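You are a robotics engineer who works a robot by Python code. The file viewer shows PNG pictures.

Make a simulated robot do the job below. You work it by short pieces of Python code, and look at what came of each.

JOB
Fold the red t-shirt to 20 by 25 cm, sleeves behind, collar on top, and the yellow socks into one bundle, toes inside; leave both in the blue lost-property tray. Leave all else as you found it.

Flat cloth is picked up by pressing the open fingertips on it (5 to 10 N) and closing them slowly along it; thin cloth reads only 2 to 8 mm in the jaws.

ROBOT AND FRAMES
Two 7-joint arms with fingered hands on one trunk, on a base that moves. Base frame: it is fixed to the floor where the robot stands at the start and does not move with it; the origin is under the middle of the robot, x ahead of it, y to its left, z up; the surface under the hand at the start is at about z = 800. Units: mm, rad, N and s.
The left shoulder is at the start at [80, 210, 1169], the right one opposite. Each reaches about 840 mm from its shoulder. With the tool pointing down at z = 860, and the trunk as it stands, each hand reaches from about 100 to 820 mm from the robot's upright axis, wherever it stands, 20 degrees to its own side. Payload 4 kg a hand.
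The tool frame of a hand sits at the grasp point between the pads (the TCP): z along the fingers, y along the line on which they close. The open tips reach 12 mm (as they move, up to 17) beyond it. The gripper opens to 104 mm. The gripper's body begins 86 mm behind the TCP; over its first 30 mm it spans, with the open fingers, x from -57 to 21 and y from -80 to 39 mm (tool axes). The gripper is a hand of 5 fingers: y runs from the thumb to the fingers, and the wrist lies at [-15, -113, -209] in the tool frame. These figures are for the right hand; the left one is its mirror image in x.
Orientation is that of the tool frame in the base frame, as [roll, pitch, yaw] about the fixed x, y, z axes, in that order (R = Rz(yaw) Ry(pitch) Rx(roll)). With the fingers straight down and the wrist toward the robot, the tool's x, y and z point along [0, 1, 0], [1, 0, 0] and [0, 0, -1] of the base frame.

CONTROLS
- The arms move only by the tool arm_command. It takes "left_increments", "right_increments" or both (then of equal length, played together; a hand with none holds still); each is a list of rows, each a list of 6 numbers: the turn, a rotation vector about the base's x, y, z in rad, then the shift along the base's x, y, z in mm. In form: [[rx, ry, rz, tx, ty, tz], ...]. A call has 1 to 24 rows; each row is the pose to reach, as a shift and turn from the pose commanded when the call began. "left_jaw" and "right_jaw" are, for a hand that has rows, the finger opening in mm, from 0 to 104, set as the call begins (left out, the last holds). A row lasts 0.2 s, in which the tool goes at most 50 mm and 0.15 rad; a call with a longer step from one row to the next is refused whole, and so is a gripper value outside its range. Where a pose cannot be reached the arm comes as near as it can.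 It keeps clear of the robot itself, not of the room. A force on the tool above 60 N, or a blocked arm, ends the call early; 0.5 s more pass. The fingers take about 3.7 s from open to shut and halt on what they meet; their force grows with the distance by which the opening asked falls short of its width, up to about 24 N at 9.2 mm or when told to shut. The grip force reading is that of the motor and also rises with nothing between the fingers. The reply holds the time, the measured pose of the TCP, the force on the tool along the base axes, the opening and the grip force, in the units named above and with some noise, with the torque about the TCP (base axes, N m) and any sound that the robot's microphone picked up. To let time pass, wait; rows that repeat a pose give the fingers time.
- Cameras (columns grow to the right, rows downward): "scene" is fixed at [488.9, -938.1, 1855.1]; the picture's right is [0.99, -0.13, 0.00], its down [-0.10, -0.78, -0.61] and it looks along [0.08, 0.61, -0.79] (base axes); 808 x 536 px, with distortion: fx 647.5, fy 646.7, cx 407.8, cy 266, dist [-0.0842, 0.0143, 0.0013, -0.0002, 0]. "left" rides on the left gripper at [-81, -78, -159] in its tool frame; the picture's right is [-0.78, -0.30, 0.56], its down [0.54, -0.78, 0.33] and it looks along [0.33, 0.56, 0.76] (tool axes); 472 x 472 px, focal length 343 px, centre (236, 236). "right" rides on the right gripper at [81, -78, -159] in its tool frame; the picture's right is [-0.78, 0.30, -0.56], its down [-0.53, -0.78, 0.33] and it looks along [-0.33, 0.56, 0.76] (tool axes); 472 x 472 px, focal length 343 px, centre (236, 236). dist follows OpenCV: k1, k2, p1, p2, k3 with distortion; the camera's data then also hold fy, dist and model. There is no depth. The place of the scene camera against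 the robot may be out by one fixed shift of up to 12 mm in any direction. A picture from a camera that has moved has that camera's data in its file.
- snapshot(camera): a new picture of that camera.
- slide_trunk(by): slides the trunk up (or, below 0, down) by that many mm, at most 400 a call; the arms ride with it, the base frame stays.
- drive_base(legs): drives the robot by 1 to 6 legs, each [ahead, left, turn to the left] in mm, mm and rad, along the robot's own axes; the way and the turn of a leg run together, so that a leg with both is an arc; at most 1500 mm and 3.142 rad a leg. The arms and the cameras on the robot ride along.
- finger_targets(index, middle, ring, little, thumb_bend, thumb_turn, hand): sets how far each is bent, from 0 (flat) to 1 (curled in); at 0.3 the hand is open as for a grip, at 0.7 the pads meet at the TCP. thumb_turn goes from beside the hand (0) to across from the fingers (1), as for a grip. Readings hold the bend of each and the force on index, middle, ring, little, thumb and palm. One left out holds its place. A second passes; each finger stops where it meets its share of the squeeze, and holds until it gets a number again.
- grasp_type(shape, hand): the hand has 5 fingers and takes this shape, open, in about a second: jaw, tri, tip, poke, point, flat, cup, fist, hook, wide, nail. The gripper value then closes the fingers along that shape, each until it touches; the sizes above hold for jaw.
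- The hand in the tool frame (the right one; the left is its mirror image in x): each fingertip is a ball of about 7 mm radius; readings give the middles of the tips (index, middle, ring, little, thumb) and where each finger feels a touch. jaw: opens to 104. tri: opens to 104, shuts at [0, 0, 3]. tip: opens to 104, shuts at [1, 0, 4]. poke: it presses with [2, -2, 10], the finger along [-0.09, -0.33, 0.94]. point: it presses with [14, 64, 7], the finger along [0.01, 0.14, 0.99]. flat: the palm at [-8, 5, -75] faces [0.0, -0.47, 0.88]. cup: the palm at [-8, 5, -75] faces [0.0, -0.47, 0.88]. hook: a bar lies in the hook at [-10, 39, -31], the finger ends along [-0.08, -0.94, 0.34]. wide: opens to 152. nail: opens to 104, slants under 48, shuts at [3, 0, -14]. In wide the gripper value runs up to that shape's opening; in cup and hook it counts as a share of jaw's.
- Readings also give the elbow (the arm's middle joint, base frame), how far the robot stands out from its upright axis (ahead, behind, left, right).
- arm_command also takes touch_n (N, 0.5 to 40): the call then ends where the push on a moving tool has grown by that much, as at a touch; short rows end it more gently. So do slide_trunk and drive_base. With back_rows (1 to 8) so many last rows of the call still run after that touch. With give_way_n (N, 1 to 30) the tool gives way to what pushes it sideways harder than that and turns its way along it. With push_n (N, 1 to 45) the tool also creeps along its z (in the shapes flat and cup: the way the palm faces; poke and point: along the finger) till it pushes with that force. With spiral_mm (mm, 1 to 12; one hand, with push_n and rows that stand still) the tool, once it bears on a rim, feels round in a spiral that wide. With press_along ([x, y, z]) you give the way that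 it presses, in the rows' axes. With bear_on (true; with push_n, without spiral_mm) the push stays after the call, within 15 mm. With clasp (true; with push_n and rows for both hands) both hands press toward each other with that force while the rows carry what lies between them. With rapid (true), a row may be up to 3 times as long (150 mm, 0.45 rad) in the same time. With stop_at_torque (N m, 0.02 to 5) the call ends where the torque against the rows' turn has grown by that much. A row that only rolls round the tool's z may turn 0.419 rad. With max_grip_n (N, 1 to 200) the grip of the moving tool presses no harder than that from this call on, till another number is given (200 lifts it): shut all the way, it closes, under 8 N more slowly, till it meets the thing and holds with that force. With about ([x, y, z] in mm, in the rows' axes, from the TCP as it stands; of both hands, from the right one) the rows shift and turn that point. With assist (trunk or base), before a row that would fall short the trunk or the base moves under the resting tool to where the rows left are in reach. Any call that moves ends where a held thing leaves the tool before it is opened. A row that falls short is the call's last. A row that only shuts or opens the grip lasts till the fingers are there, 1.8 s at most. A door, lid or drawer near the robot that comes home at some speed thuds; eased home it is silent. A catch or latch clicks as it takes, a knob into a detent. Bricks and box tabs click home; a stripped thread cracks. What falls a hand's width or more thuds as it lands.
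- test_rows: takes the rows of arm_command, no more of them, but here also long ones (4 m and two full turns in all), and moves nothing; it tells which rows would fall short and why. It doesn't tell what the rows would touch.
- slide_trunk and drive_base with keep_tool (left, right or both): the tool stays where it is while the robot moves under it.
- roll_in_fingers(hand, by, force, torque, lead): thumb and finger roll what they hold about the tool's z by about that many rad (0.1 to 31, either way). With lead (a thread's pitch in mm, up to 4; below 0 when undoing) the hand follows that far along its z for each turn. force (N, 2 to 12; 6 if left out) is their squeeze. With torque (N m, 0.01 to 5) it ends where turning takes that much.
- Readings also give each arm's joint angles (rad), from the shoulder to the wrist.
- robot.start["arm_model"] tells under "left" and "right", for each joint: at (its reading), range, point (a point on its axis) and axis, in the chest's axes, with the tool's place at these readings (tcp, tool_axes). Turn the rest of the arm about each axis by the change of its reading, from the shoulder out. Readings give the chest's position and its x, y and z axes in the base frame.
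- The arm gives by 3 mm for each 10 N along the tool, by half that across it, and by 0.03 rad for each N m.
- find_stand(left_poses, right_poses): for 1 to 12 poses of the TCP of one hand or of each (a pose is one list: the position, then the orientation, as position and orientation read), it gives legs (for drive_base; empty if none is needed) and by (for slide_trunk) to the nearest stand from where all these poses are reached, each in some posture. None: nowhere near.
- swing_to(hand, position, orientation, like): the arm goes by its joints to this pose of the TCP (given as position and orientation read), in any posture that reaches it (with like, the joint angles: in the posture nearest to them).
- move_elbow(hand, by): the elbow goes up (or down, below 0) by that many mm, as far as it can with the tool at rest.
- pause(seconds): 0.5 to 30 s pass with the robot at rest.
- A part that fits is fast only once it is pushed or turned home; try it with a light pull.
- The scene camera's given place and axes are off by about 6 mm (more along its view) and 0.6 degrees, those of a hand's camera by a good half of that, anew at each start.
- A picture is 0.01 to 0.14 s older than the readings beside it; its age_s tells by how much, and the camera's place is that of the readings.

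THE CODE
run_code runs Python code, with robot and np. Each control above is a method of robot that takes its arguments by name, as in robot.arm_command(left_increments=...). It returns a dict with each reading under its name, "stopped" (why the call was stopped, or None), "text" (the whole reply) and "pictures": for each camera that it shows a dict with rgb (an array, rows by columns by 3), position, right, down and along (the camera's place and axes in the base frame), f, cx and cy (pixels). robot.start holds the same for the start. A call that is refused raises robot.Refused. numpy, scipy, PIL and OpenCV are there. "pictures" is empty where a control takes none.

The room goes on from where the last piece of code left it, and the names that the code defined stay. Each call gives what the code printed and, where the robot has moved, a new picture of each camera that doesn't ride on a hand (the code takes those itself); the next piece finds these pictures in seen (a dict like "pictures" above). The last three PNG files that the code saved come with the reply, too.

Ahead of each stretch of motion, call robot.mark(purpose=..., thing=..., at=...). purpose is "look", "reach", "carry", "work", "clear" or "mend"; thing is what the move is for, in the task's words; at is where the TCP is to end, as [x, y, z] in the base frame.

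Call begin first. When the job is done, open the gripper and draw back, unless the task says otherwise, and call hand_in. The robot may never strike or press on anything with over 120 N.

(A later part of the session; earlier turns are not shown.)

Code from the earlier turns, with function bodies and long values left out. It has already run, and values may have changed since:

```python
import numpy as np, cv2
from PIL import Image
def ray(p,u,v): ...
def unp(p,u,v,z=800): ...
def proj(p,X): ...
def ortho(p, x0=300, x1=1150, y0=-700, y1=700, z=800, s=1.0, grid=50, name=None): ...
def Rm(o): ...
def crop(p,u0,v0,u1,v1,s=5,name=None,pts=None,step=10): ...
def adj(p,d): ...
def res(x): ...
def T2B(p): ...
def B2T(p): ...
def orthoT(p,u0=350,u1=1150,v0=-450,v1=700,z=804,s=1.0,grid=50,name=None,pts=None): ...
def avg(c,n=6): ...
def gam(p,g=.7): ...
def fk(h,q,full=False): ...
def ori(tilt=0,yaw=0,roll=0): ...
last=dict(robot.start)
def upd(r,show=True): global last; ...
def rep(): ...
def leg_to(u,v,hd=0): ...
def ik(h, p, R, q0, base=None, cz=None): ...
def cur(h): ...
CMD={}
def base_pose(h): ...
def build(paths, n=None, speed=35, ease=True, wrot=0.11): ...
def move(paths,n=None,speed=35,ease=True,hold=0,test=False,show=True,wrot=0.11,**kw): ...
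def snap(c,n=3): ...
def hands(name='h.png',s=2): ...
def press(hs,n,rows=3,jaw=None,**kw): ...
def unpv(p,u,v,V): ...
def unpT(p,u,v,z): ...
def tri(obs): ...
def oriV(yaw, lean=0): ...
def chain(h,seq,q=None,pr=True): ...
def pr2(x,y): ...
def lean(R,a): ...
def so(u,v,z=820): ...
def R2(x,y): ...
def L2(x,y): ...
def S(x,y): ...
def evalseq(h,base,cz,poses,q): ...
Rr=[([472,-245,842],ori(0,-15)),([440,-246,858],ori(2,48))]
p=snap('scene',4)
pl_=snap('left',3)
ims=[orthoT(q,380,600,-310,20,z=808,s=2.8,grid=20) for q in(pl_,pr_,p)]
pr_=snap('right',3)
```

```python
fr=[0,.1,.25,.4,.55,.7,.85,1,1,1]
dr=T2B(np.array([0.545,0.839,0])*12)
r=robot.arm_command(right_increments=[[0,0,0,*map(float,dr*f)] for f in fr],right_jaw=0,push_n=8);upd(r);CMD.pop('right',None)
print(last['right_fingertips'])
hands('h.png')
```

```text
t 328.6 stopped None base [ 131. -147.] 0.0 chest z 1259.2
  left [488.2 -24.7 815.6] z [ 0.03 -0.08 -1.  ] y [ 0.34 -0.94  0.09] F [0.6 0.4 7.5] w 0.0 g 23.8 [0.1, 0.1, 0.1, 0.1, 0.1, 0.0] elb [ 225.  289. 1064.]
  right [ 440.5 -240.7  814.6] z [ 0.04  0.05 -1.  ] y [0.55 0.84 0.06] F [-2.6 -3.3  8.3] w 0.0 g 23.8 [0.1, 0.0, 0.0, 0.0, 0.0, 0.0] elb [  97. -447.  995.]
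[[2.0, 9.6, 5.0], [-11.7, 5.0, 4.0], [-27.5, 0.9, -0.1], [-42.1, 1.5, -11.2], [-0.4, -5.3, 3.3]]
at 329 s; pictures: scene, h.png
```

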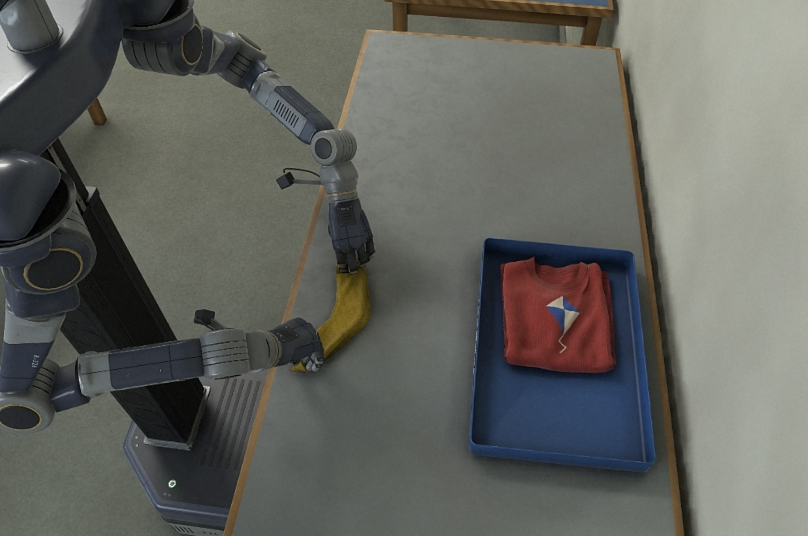

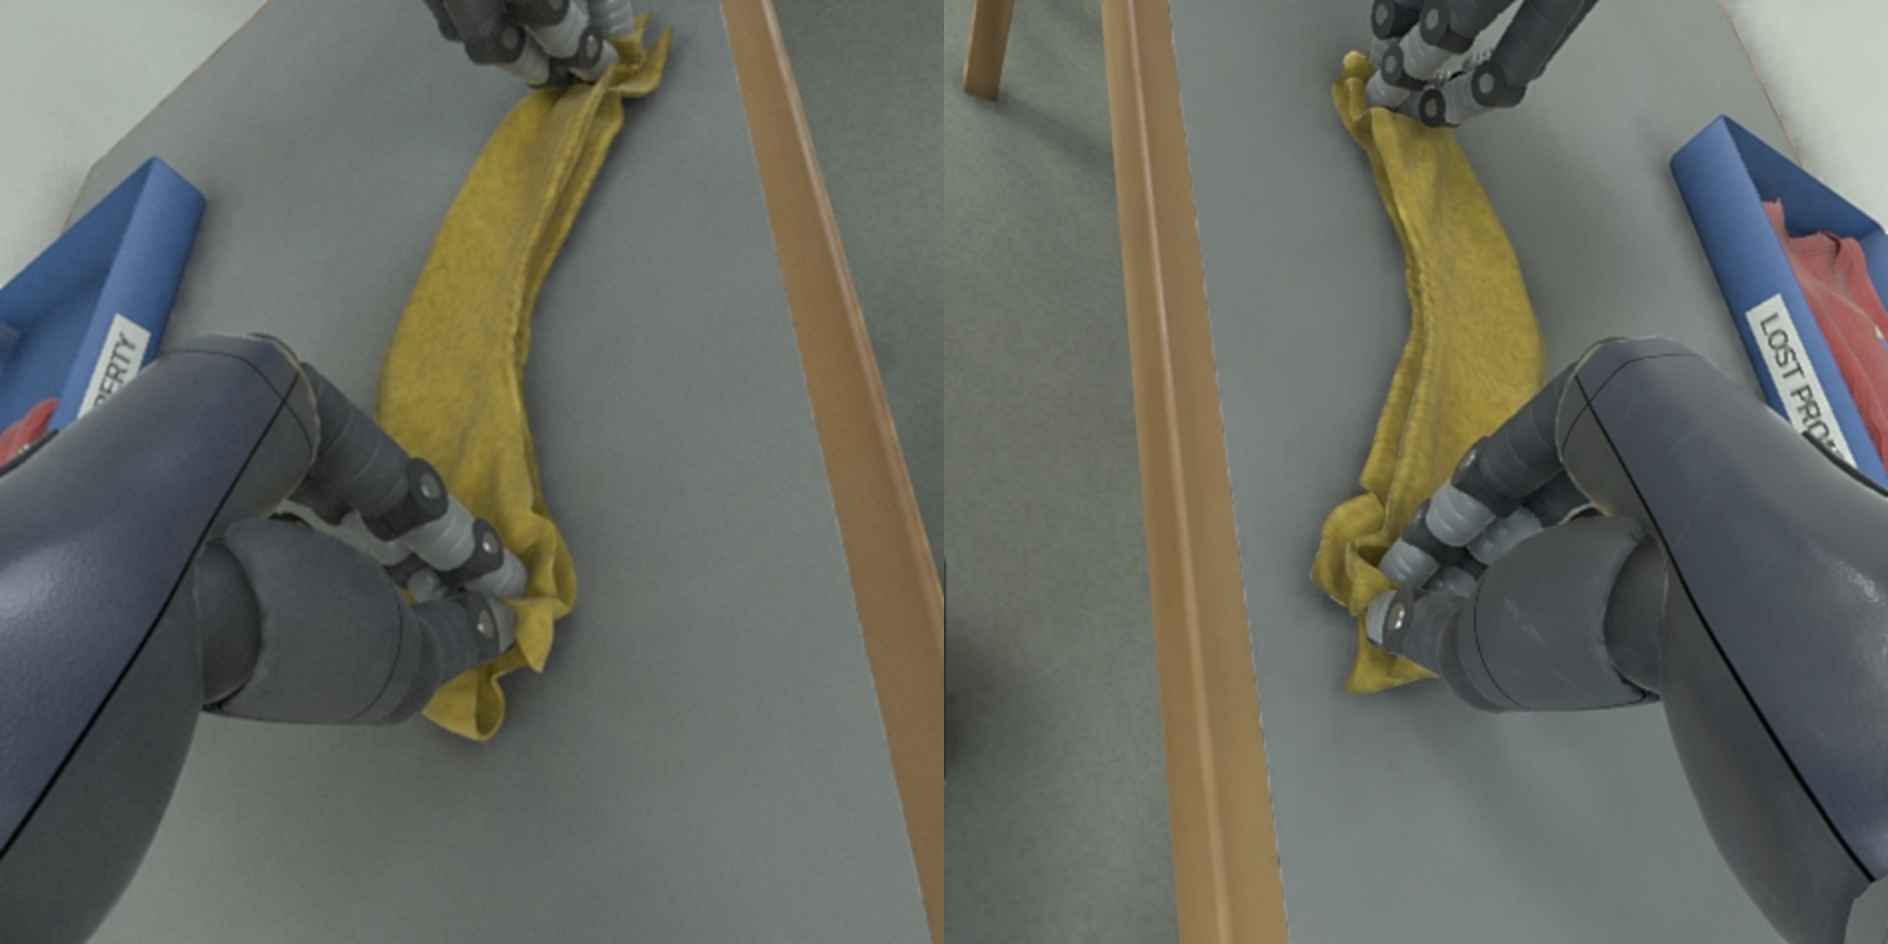

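```python
robot.mark(purpose='work',thing='yellow socks, toes folded onto the heels',at=list(T2B([501,-122,832])))
CMD.clear()
Rr=[([452,-226,846],ori(0,59)),([477,-182,872],ori(-8,65)),([494,-142,856],ori(-16,70)),([501,-122,835],ori(-21,72))]
L=[([488.5,-25,817],ori(8,-70)),([488.5,-25,819],ori(18,-70)),([488.5,-25,820],ori(26,-70)),([488.5,-25,820],ori(29,-70))]
move({'left':L,'right':Rr},speed=16,test=True)
r=move({'left':L,'right':Rr},speed=16)
hands('h.png')
p=snap('scene',4)
crop(p,260,220,480,440,5,'c.png')
```

```text
13 rows: every row is in reach
left fingertips at the last pose, as now bent (base frame): [[460.0, -152.0, 813.0], [478.0, -152.0, 815.0], [494.0, -143.0, 814.0], [509.0, -138.0, 827.0], [467.0, -143.0, 810.0]]
right fingertips at the last pose, as now bent (base frame): [[456.0, -237.0, 824.0], [466.0, -248.0, 826.0], [478.0, -259.0, 831.0], [493.0, -261.0, 841.0], [452.0, -250.0, 830.0]]
t 332.4 stopped None base [ 131. -147.] 0.0 chest z 1259.0
  left [488.1 -22.9 816.2] z [ 0.16 -0.45 -0.88] y [ 0.3  -0.83  0.48] F [-2.4  2.7  1.1] w 0.0 g 23.8 [0.1, 0.1, 0.0, 0.0, 0.1, 0.1] elb [ 161.  258. 1038.]
  right [ 501.3 -122.   830.9] z [-0.12 -0.35 -0.93] y [ 0.29  0.88 -0.37] F [-1.  -0.7  1.1] w 0.0 g 24.1 [0.0, 0.1, 0.1, 0.1, 0.0, 0.0] elb [ 258. -293.  970.]
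["left joints allow a turn about the tool's z of: [4.014, -0.873]", "right joints allow a turn about the tool's z of: [2.967, -2.094]"]
at 334 s; pictures: scene, h.png, c.png
```

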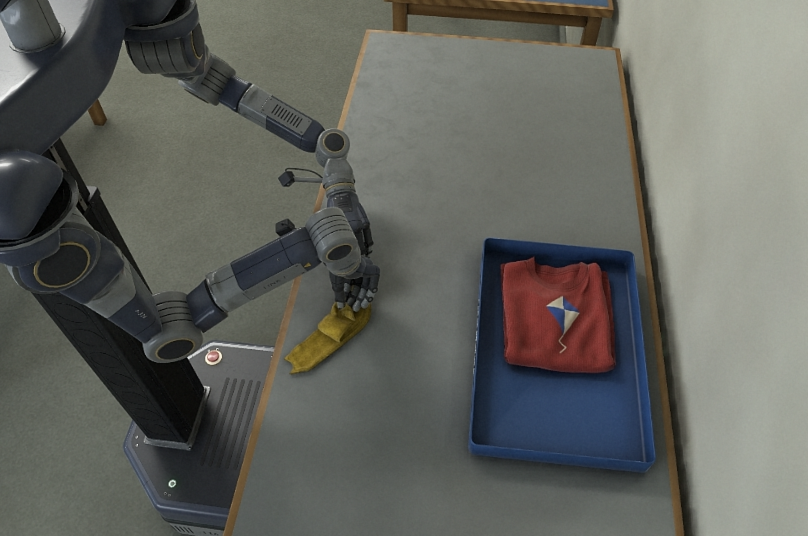

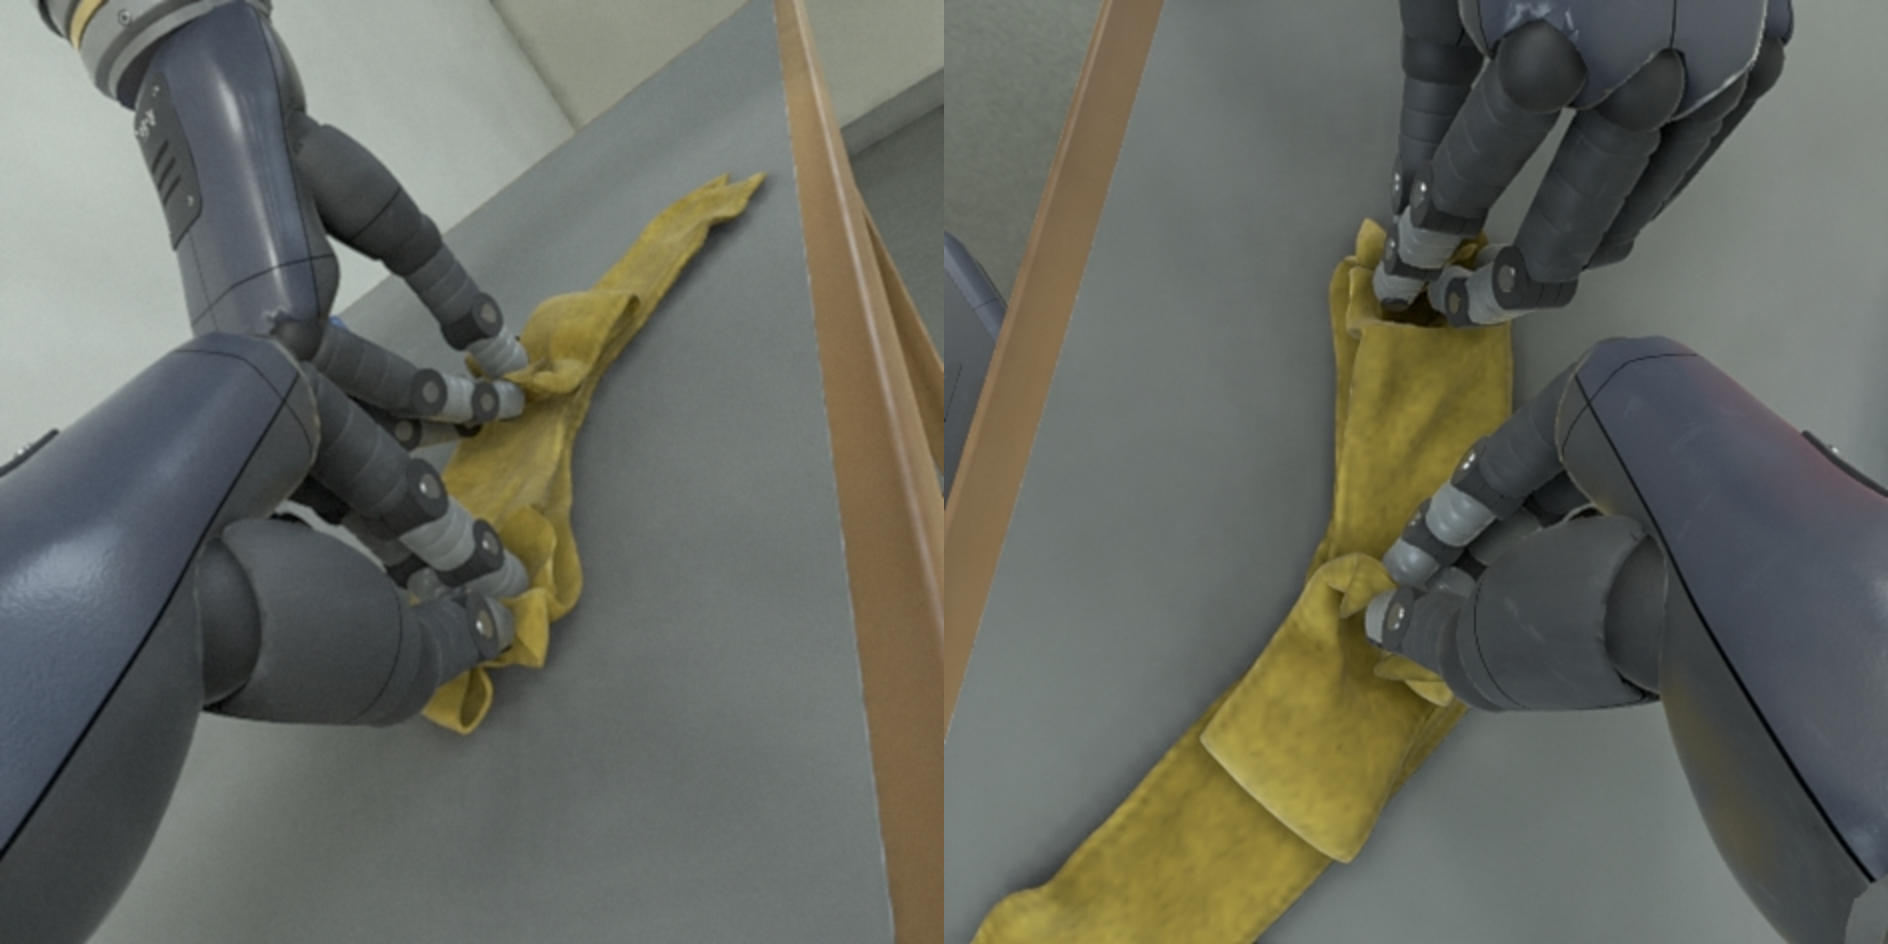

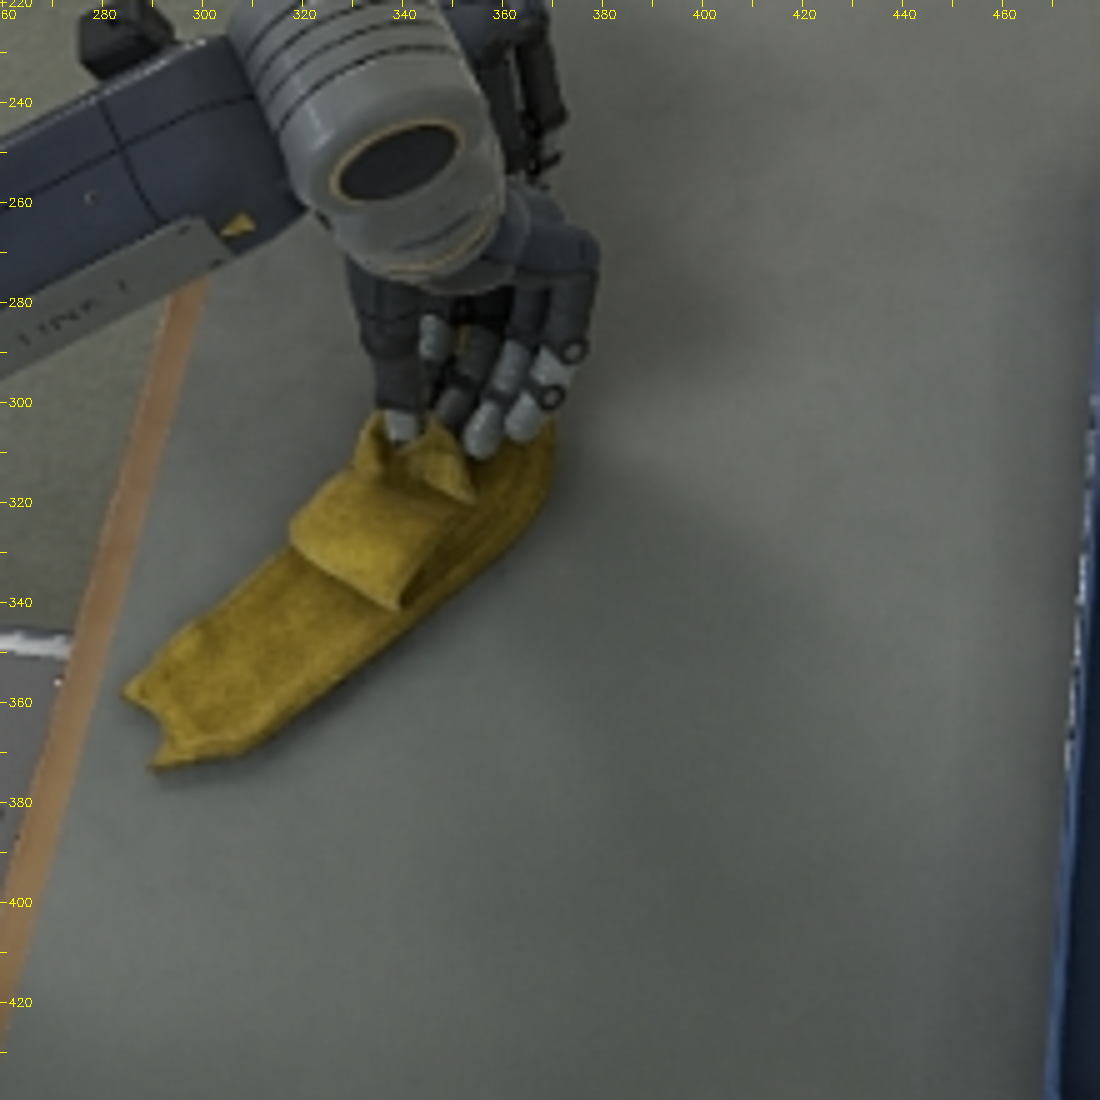

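```python
p=snap('scene',4);pr_=snap('right',3)
ims=[orthoT(q,380,600,-310,20,z=805,s=2.8,grid=20) for q in(pr_,p)]
Image.fromarray(np.hstack(ims)).save('o.png')
r=move({'right':[([503,-116,829],None)]},n=2,hold=3,right_jaw=26)
hands('h.png')
```

```text
t 338.1 stopped None base [ 131. -147.] 0.0 chest z 1259.0
  left [488.2 -23.  815.8] z [ 0.16 -0.45 -0.88] y [ 0.3  -0.83  0.48] F [-2.4  2.8  1.5] w 0.0 g 23.2 [0.0, 0.0, 0.0, 0.1, 0.0, 0.0] elb [ 161.  258. 1038.]
  right [ 502.9 -115.3  829. ] z [-0.12 -0.35 -0.93] y [ 0.29  0.89 -0.37] F [-1.6 -0.9  0.1] w 27.7 g 0.0 [0.0, 0.0, 0.0, 0.0, 0.1, 0.0] elb [ 261. -291.  971.]
["right joints allow a turn about the tool's z of: [2.967, -1.92]"]
at 339 s; pictures: scene, o.png, h.png
```

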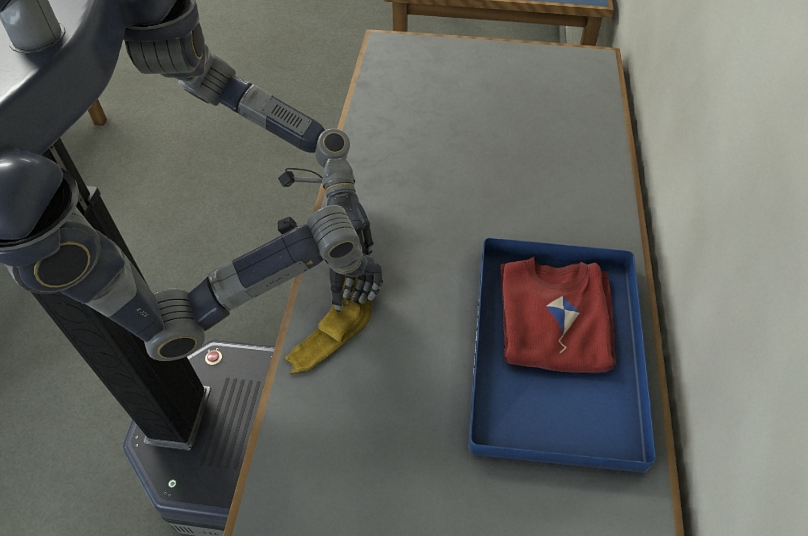

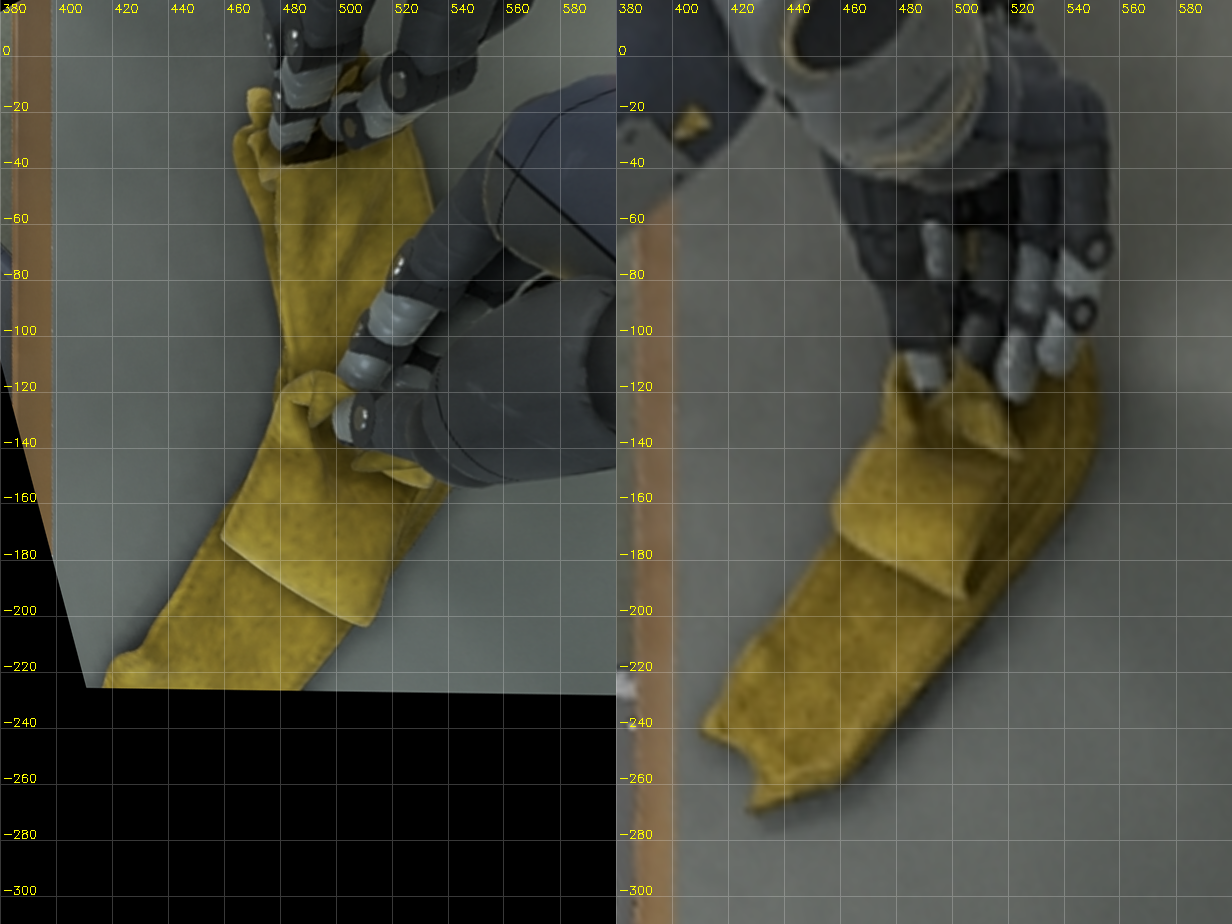

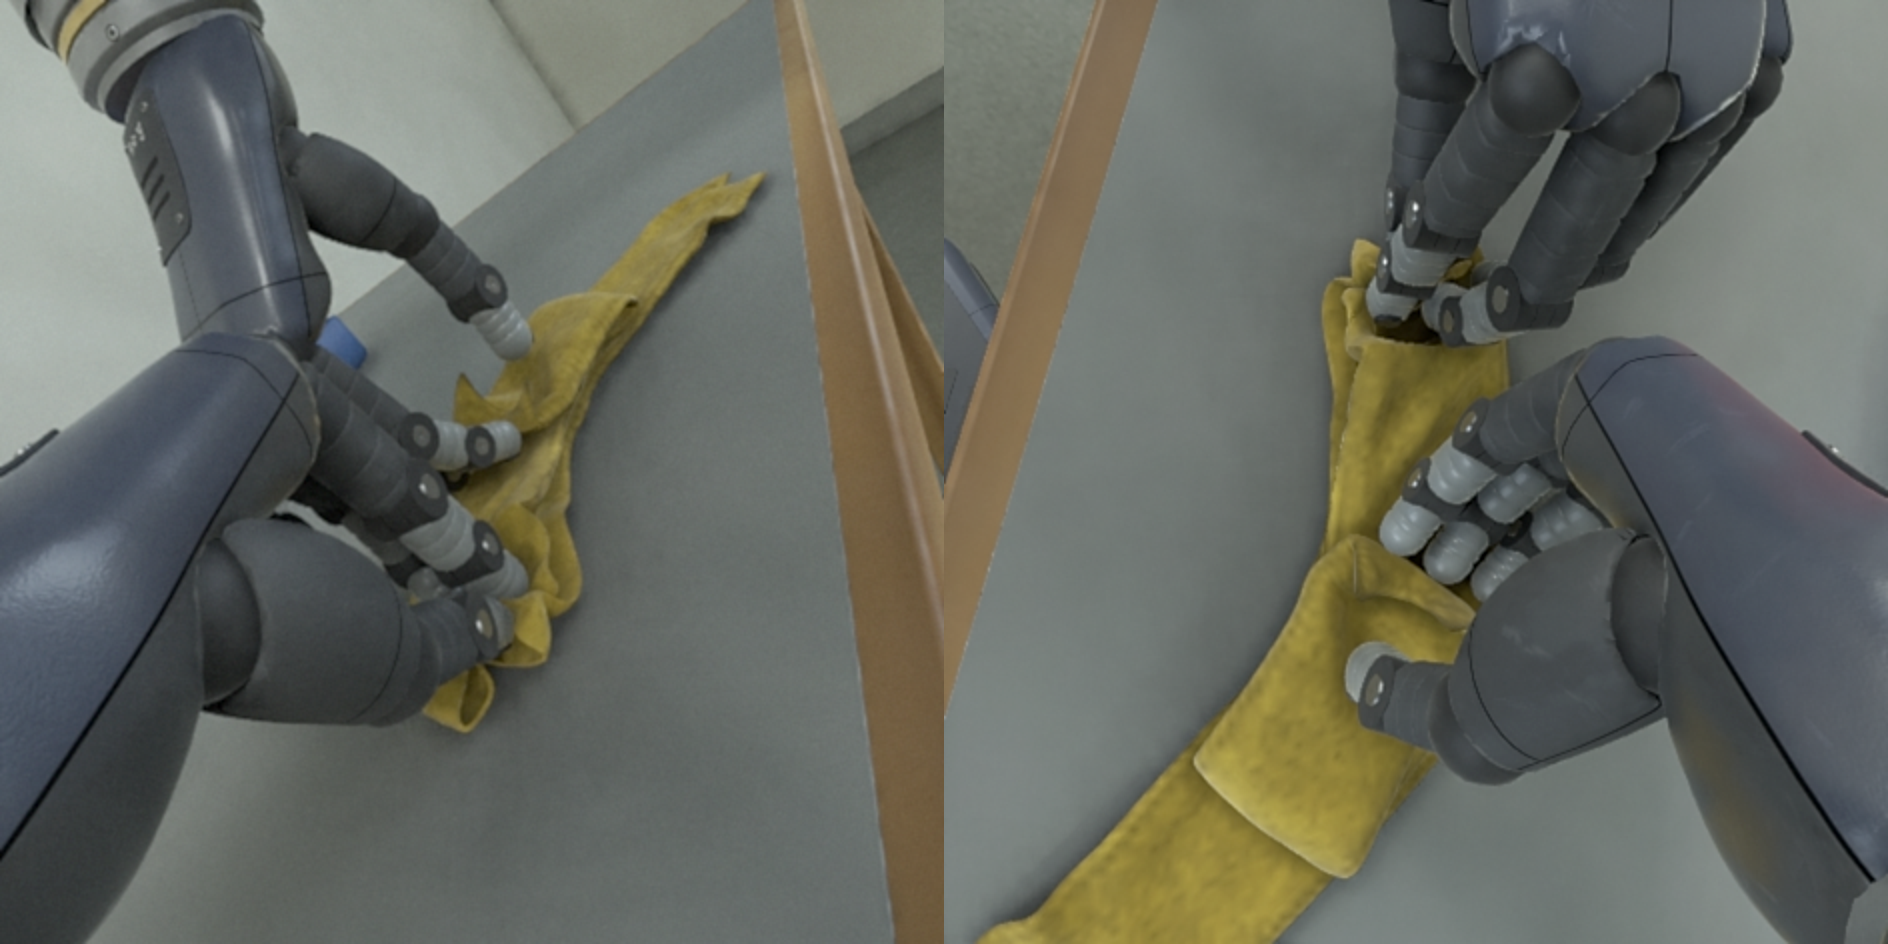

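```python
robot.mark(purpose='mend',thing='yellow socks, the lower toe',at=list(T2B([446,-234,813])))
Rr=[([502,-114,852],ori(-19,71)),([474,-176,868],ori(-8,61)),([447,-232,842],ori(-0.7,52)),([446,-234,820],ori(-0.7,52))]
move({'right':Rr},speed=26,test=True)
r=move({'right':Rr},speed=26,right_jaw=26,show=False)
r=press(['right'],8,5)
hands('h.png')
```

```text
10 rows: every row is in reach
right fingertips at the last pose, as now bent (base frame): [[384.0, -322.0, 816.0], [395.0, -335.0, 816.0], [404.0, -348.0, 819.0], [417.0, -359.0, 833.0], [355.0, -351.0, 817.0]]
["right joints allow a turn about the tool's z of: [1.92, -1.222]"]
t 342.7 stopped None base [ 131. -147.] 0.0 chest z 1258.9
  left [487.9 -23.5 815.8] z [ 0.16 -0.45 -0.88] y [ 0.3  -0.83  0.48] F [-1.2  1.2  0.6] w 0.0 g 24.1 [0.0, 0.1, 0.0, 0.0, 0.0, 0.0] elb [ 162.  258. 1037.]
  right [ 446.4 -232.8  812.8] z [ 0.01  0.   -1.  ] y [0.61 0.79 0.  ] F [ 0.5 -1.   8.7] w 27.4 g 0.0 [0.1, 0.0, 0.0, 0.0, 0.1, 0.0] elb [ 111. -447.  989.]
[]
at 343 s; pictures: scene, h.png
```

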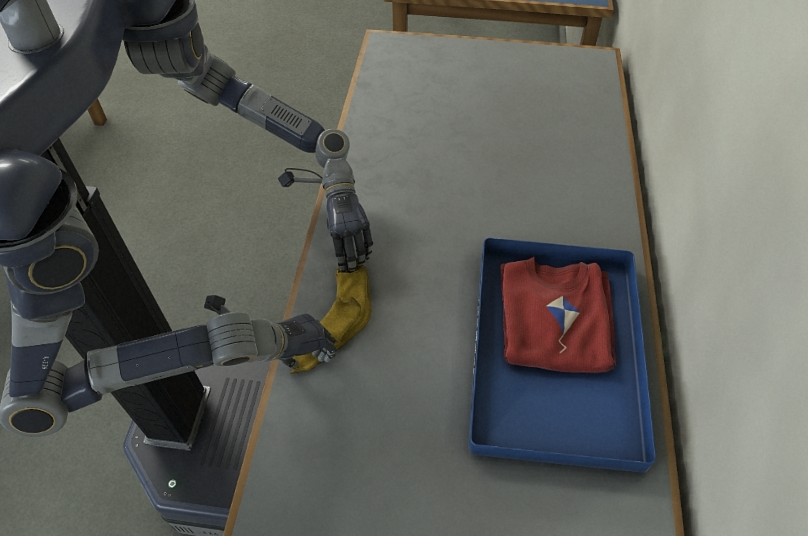

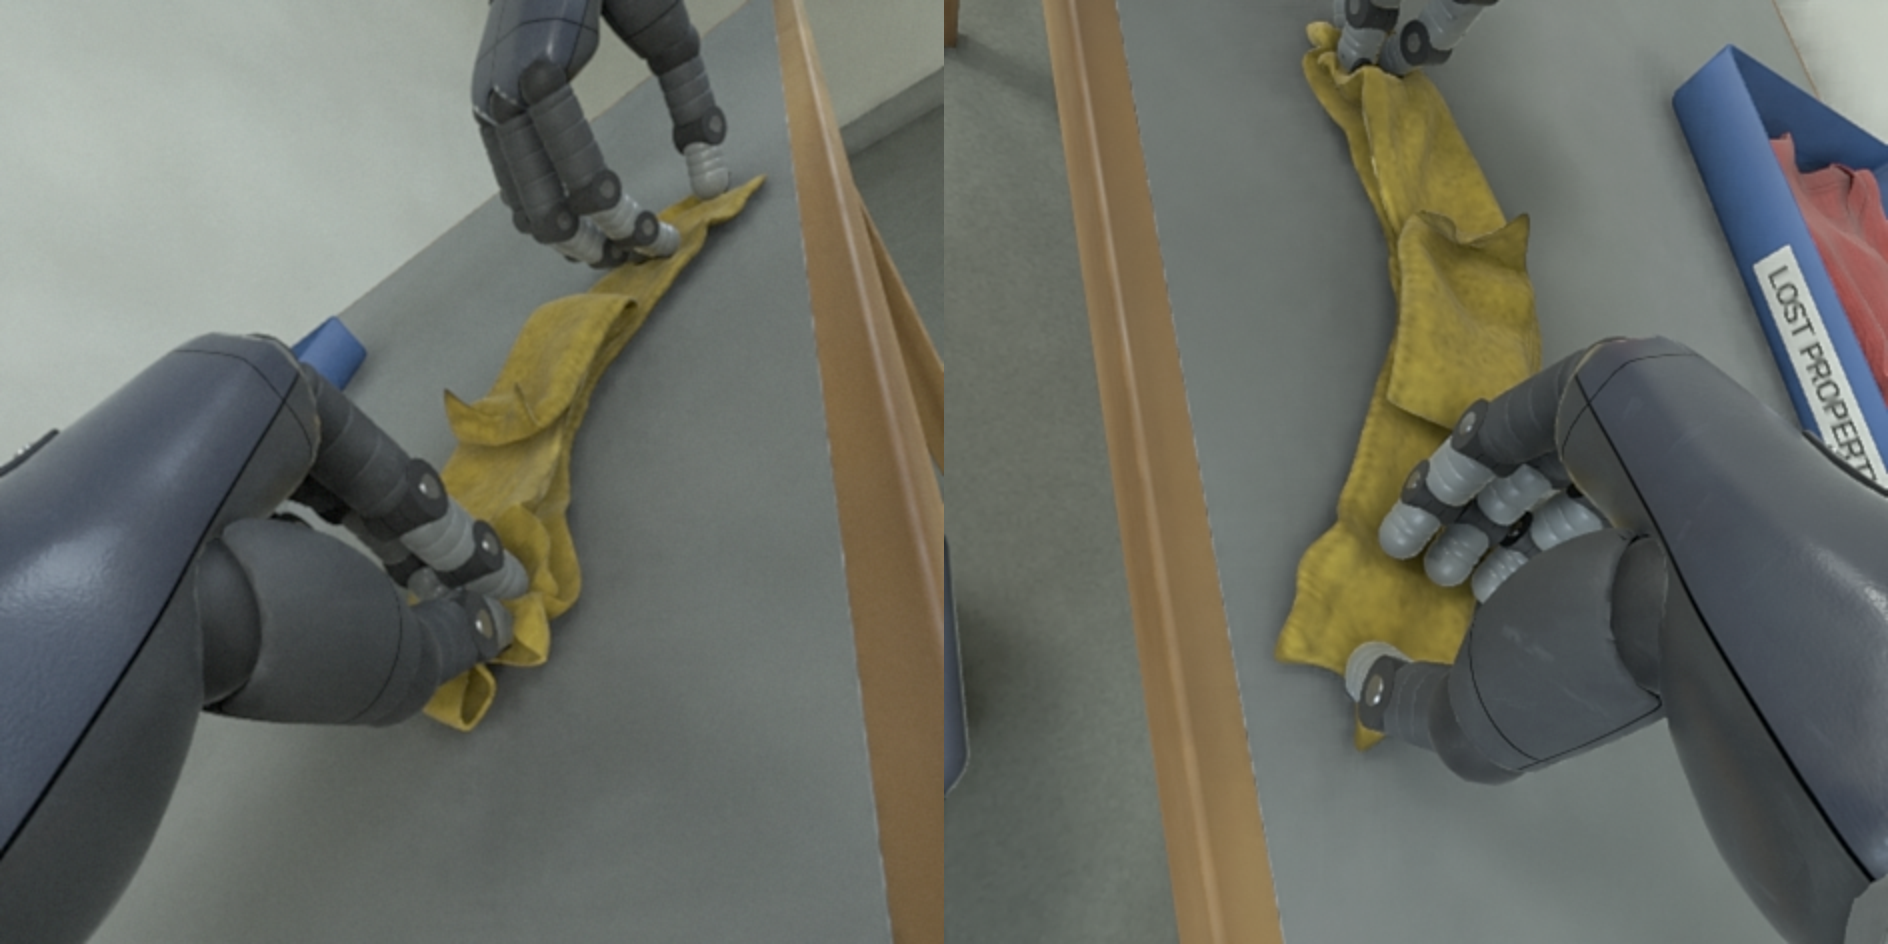

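```python
fr=[0,.15,.35,.55,.75,.9,1,1]
dr=T2B(np.array([0.616,0.788,0])*8)
r=robot.arm_command(right_increments=[[0,0,0,*map(float,dr*f)] for f in fr],right_jaw=0,push_n=8);upd(r);CMD.pop('right',None)
print(last['right_fingertips'])
hands('h.png')
```

```text
t 346.0 stopped None base [ 131. -147.] 0.0 chest z 1258.8
  left [487.6 -23.7 816. ] z [ 0.16 -0.45 -0.88] y [ 0.3  -0.83  0.48] F [-1.5  1.1  1.1] w 0.0 g 24.3 [0.1, 0.0, 0.0, 0.0, 0.0, 0.0] elb [ 162.  258. 1037.]
  right [ 450.2 -228.1  813.7] z [ 0. -0. -1.] y [ 0.61  0.79 -0.  ] F [-2.  -2.7  8.1] w 0.0 g 24.2 [0.1, 0.1, 0.0, 0.1, 0.0, 0.0] elb [ 117. -443.  986.]
[[6.4, 5.9, 5.1], [-10.1, 5.1, 3.4], [-27.0, -1.4, -0.1], [-43.8, 2.4, -12.4], [-0.7, -7.2, 3.9]]
at 346 s; pictures: scene, h.png
```

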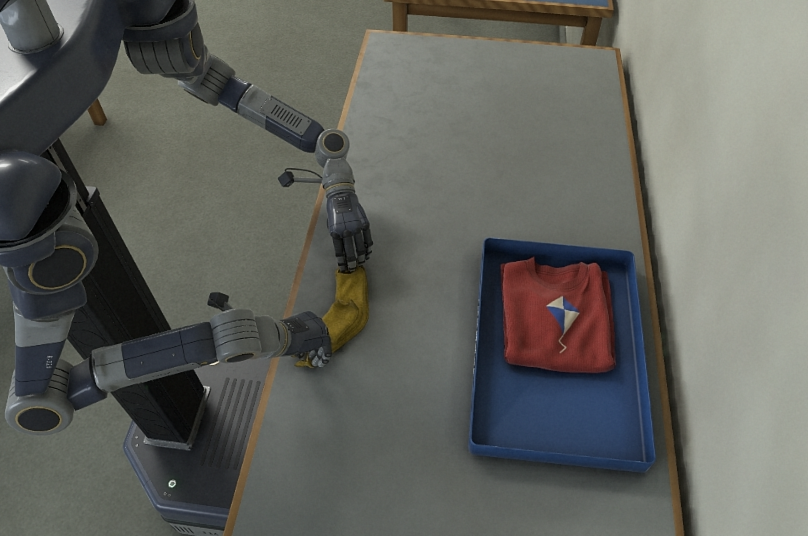

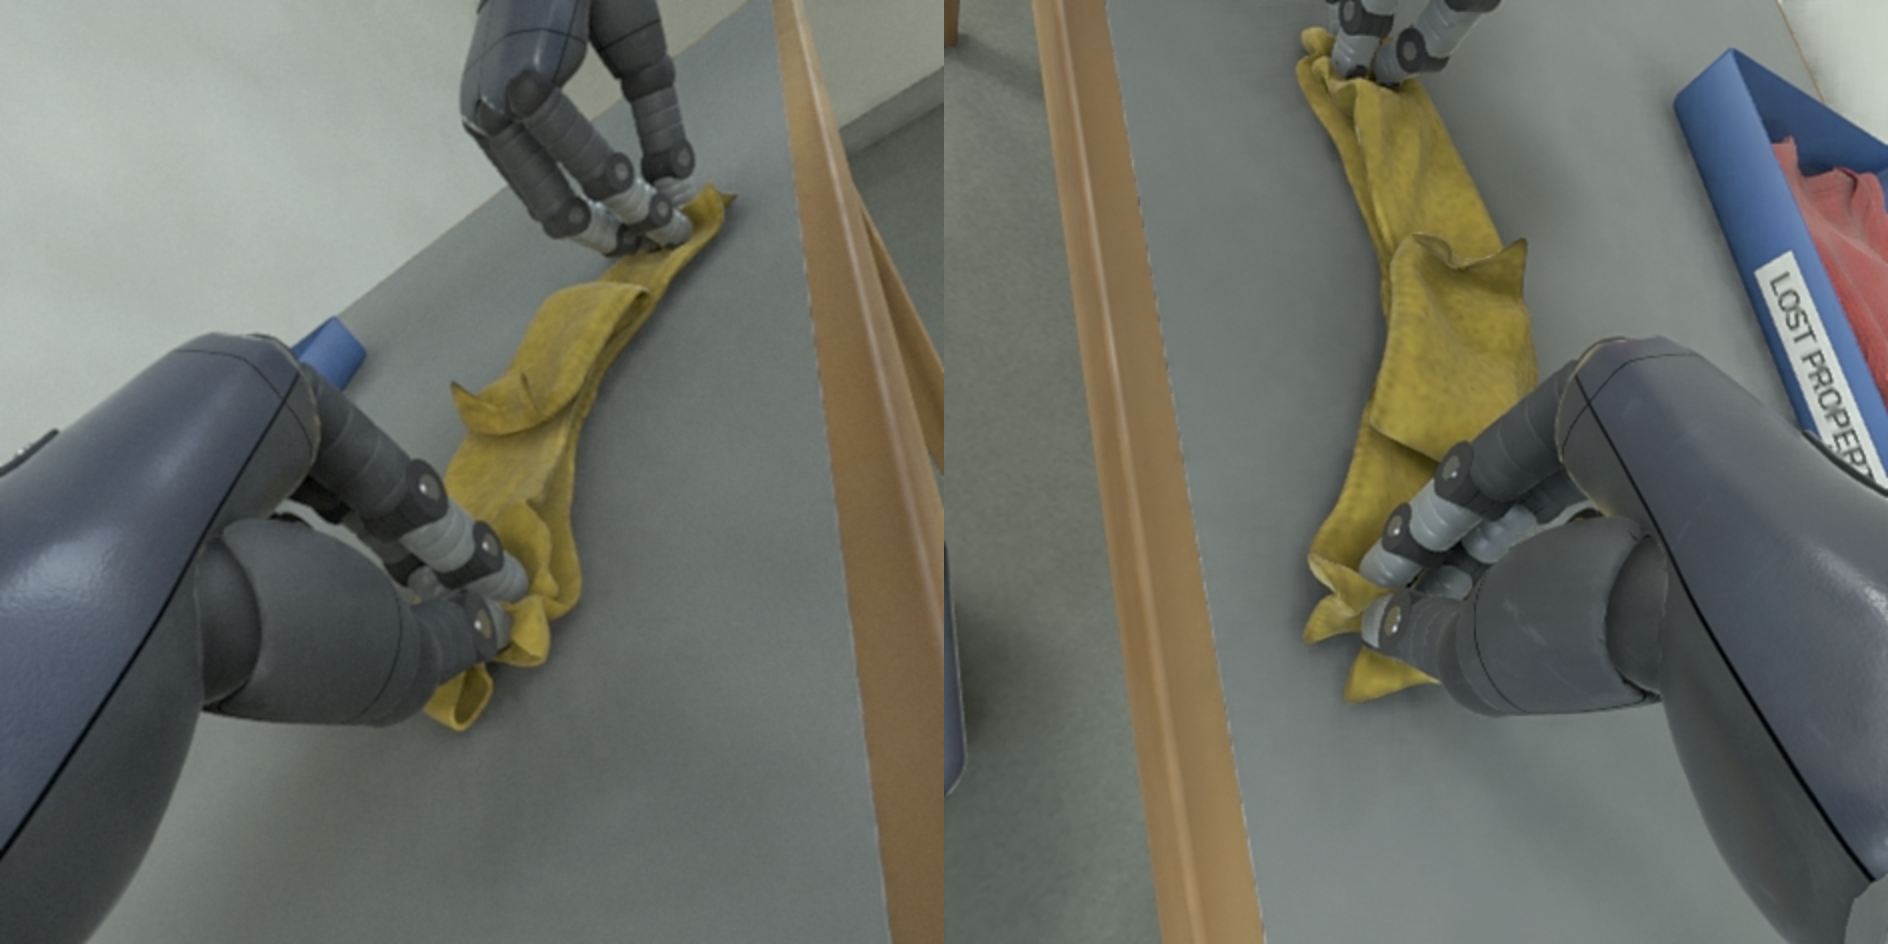

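```python
robot.mark(purpose='work',thing='yellow socks, second toe folded in',at=list(T2B([492,-146,838])))
Rr=[([457,-219,838],ori(-6,54)),([472,-192,856],ori(-18,60)),([486,-162,850],ori(-31,66)),([492,-146,838],ori(-39,68))]
move({'right':Rr},speed=14,test=True)
r=move({'right':Rr},speed=14)
hands('h.png')
p=snap('scene',4)
crop(p,260,220,480,440,5,'c.png')
```

```text
11 rows: every row is in reach
right fingertips at the last pose, as now bent (base frame): [[435.0, -260.0, 826.0], [448.0, -270.0, 828.0], [461.0, -282.0, 835.0], [479.0, -283.0, 842.0], [435.0, -271.0, 835.0]]
t 348.5 stopped None base [ 131. -147.] 0.0 chest z 1258.8
  left [488.2 -23.1 815.7] z [ 0.16 -0.45 -0.88] y [ 0.3  -0.83  0.48] F [-1.2  0.7  1.1] w 0.0 g 24.3 [0.1, 0.0, 0.0, 0.1, 0.0, 0.0] elb [ 161.  258. 1037.]
  right [ 491.9 -145.   833.9] z [-0.24 -0.59 -0.77] y [ 0.29  0.71 -0.64] F [-2.1 -1.2  1.2] w 0.0 g 23.7 [0.0, 0.0, 0.1, 0.0, 0.0, 0.1] elb [ 280. -266.  982.]
["right joints allow a turn about the tool's z of: [1.92, -0.698]"]
at 349 s; pictures: scene, h.png, c.png
```

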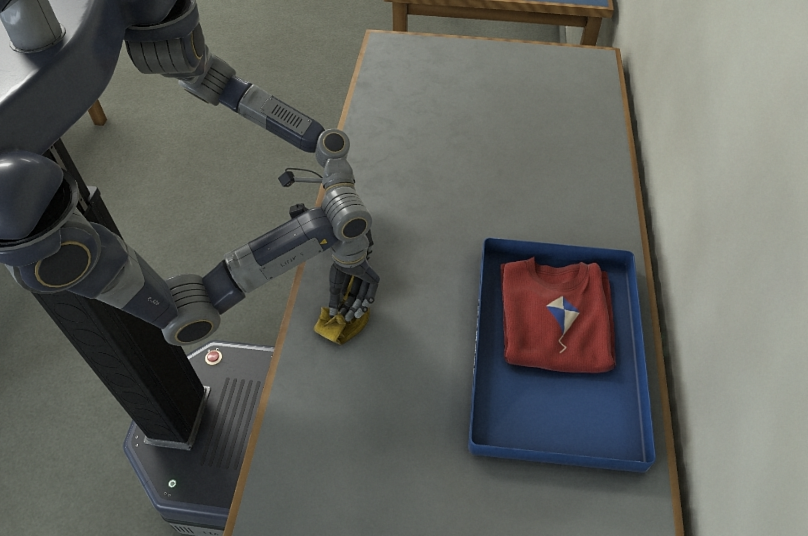

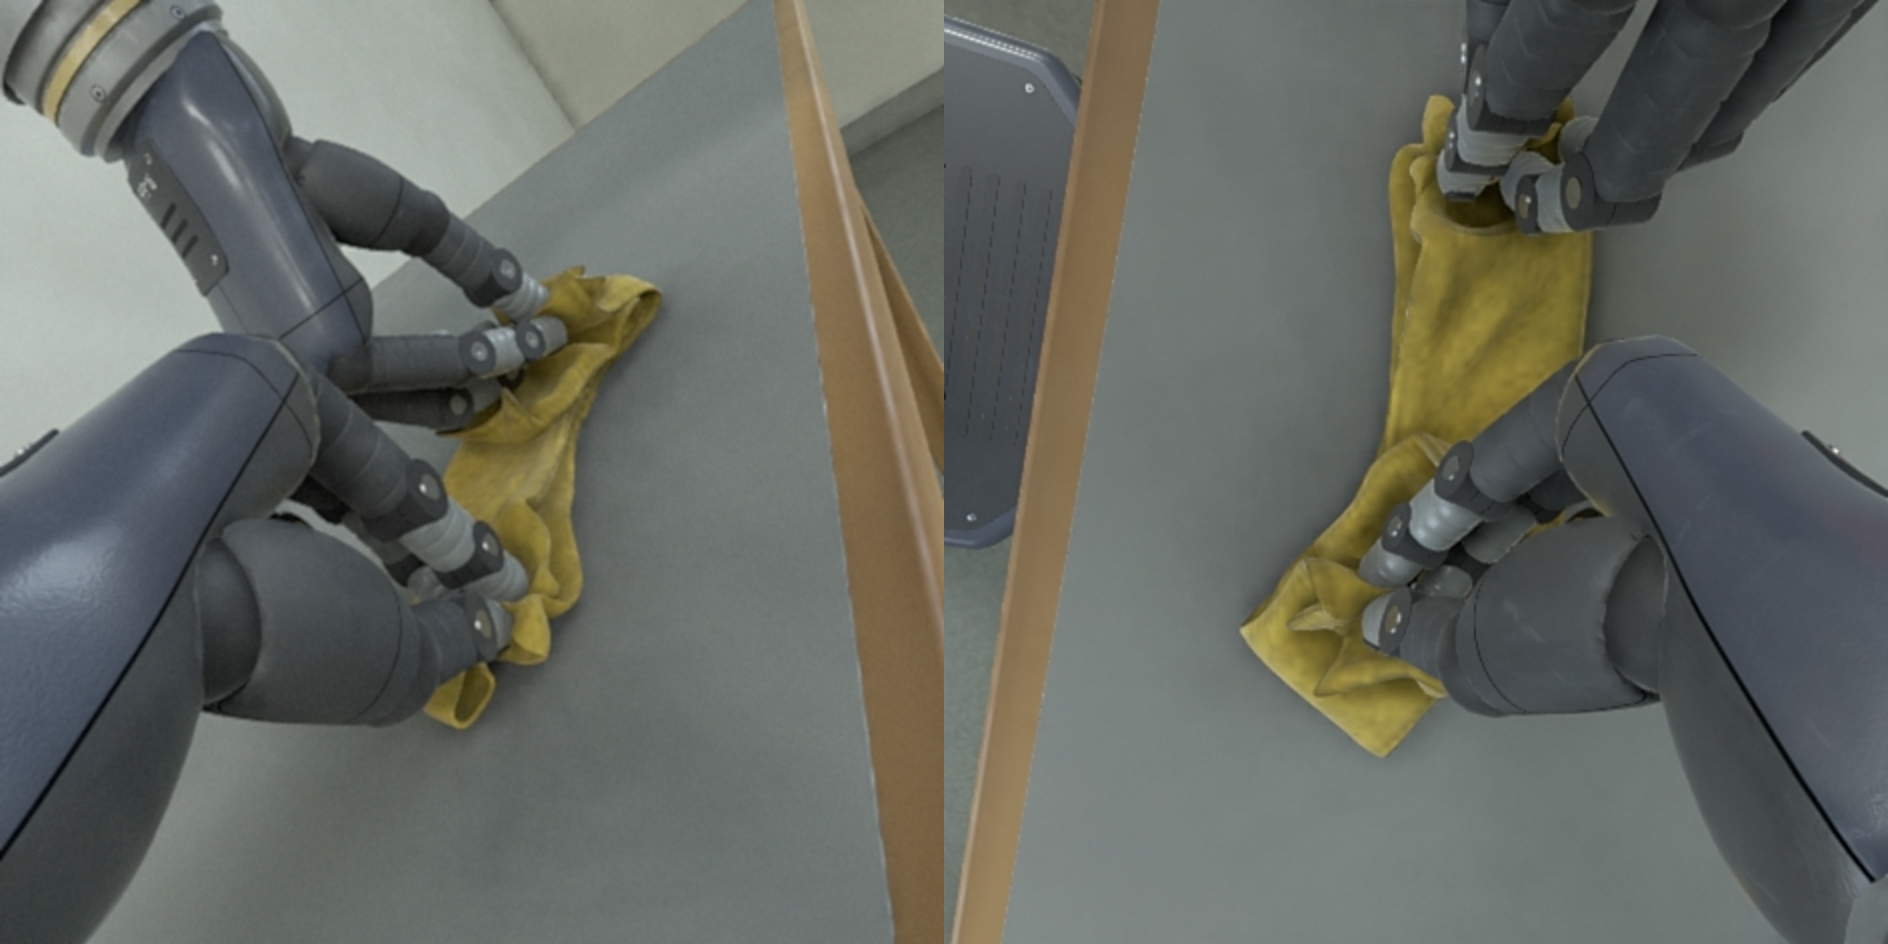

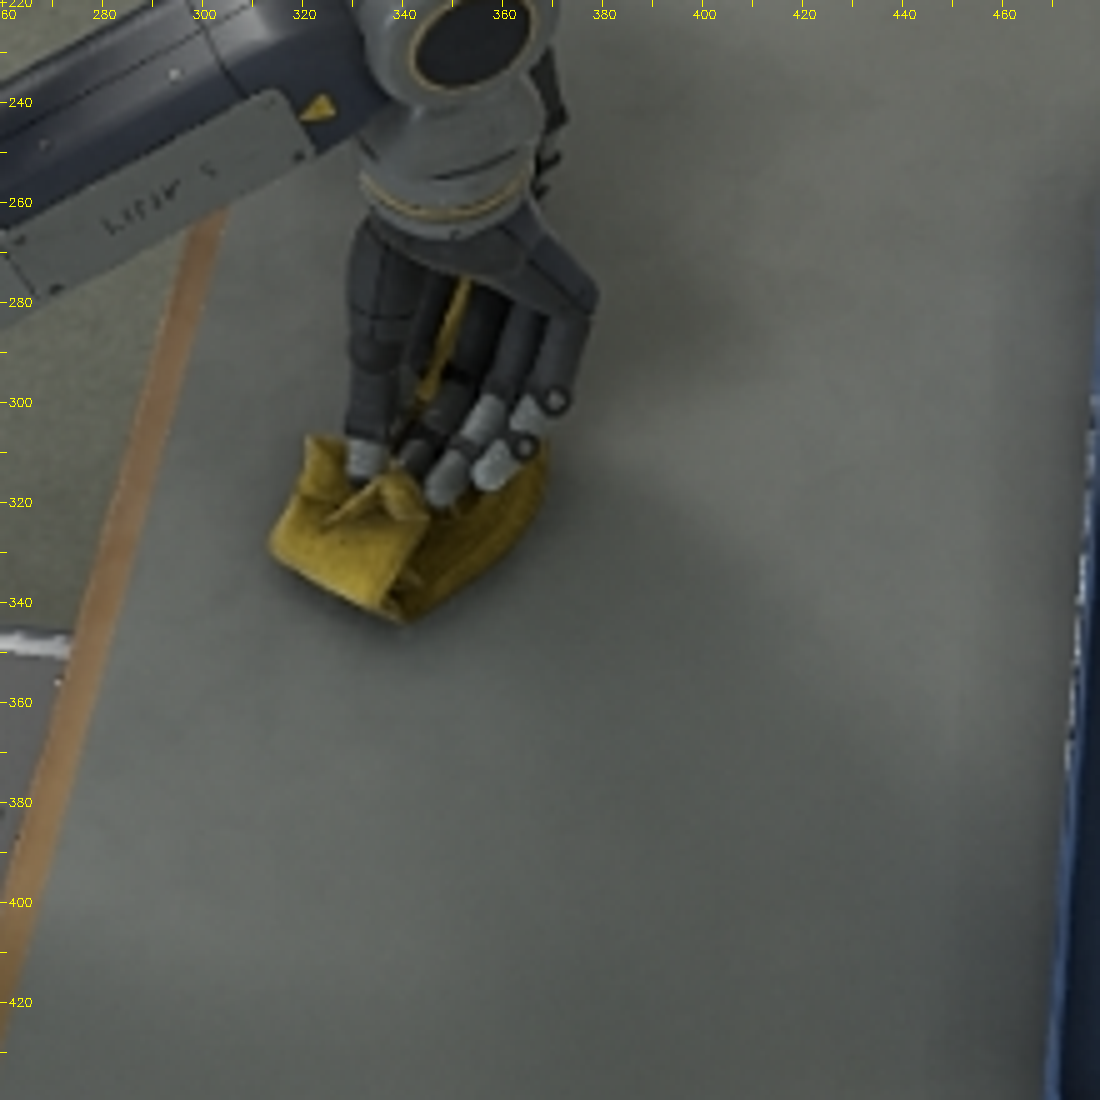

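```python
robot.mark(purpose='clear',thing='yellow socks',at=list(T2B([505,-400,900])))
r=move({'right':[([498,-140,838],None)]},n=2,hold=2,right_jaw=24,show=False)
r=move({'right':[([501,-131,850],ori(-33,68)),([501,-140,885],ori(-22,64))]},n=4)
hands('h.png')
p=snap('scene',4)
crop(p,260,220,480,440,5,'c.png')
```

```text
["right joints allow a turn about the tool's z of: [2.094, -0.698]"]
t 351.0 stopped None base [ 131. -147.] 0.0 chest z 1258.8
  left [488.1 -23.2 815.7] z [ 0.16 -0.45 -0.88] y [ 0.3  -0.83  0.48] F [-1.4  1.   0.1] w 0.0 g 23.6 [0.0, 0.0, 0.0, 0.1, 0.0, 0.0] elb [ 161.  258. 1037.]
  right [ 501.  -140.1  885.3] z [-0.16 -0.34 -0.93] y [ 0.41  0.83 -0.37] F [-0.6  0.9 -1.3] w 26.9 g 0.0 [0.0, 0.1, 0.0, 0.0, 0.0, 0.0] elb [ 265. -284.  973.]
["right joints allow a turn about the tool's z of: [3.316, -0.524]"]
at 351 s; pictures: scene, h.png, c.png
```

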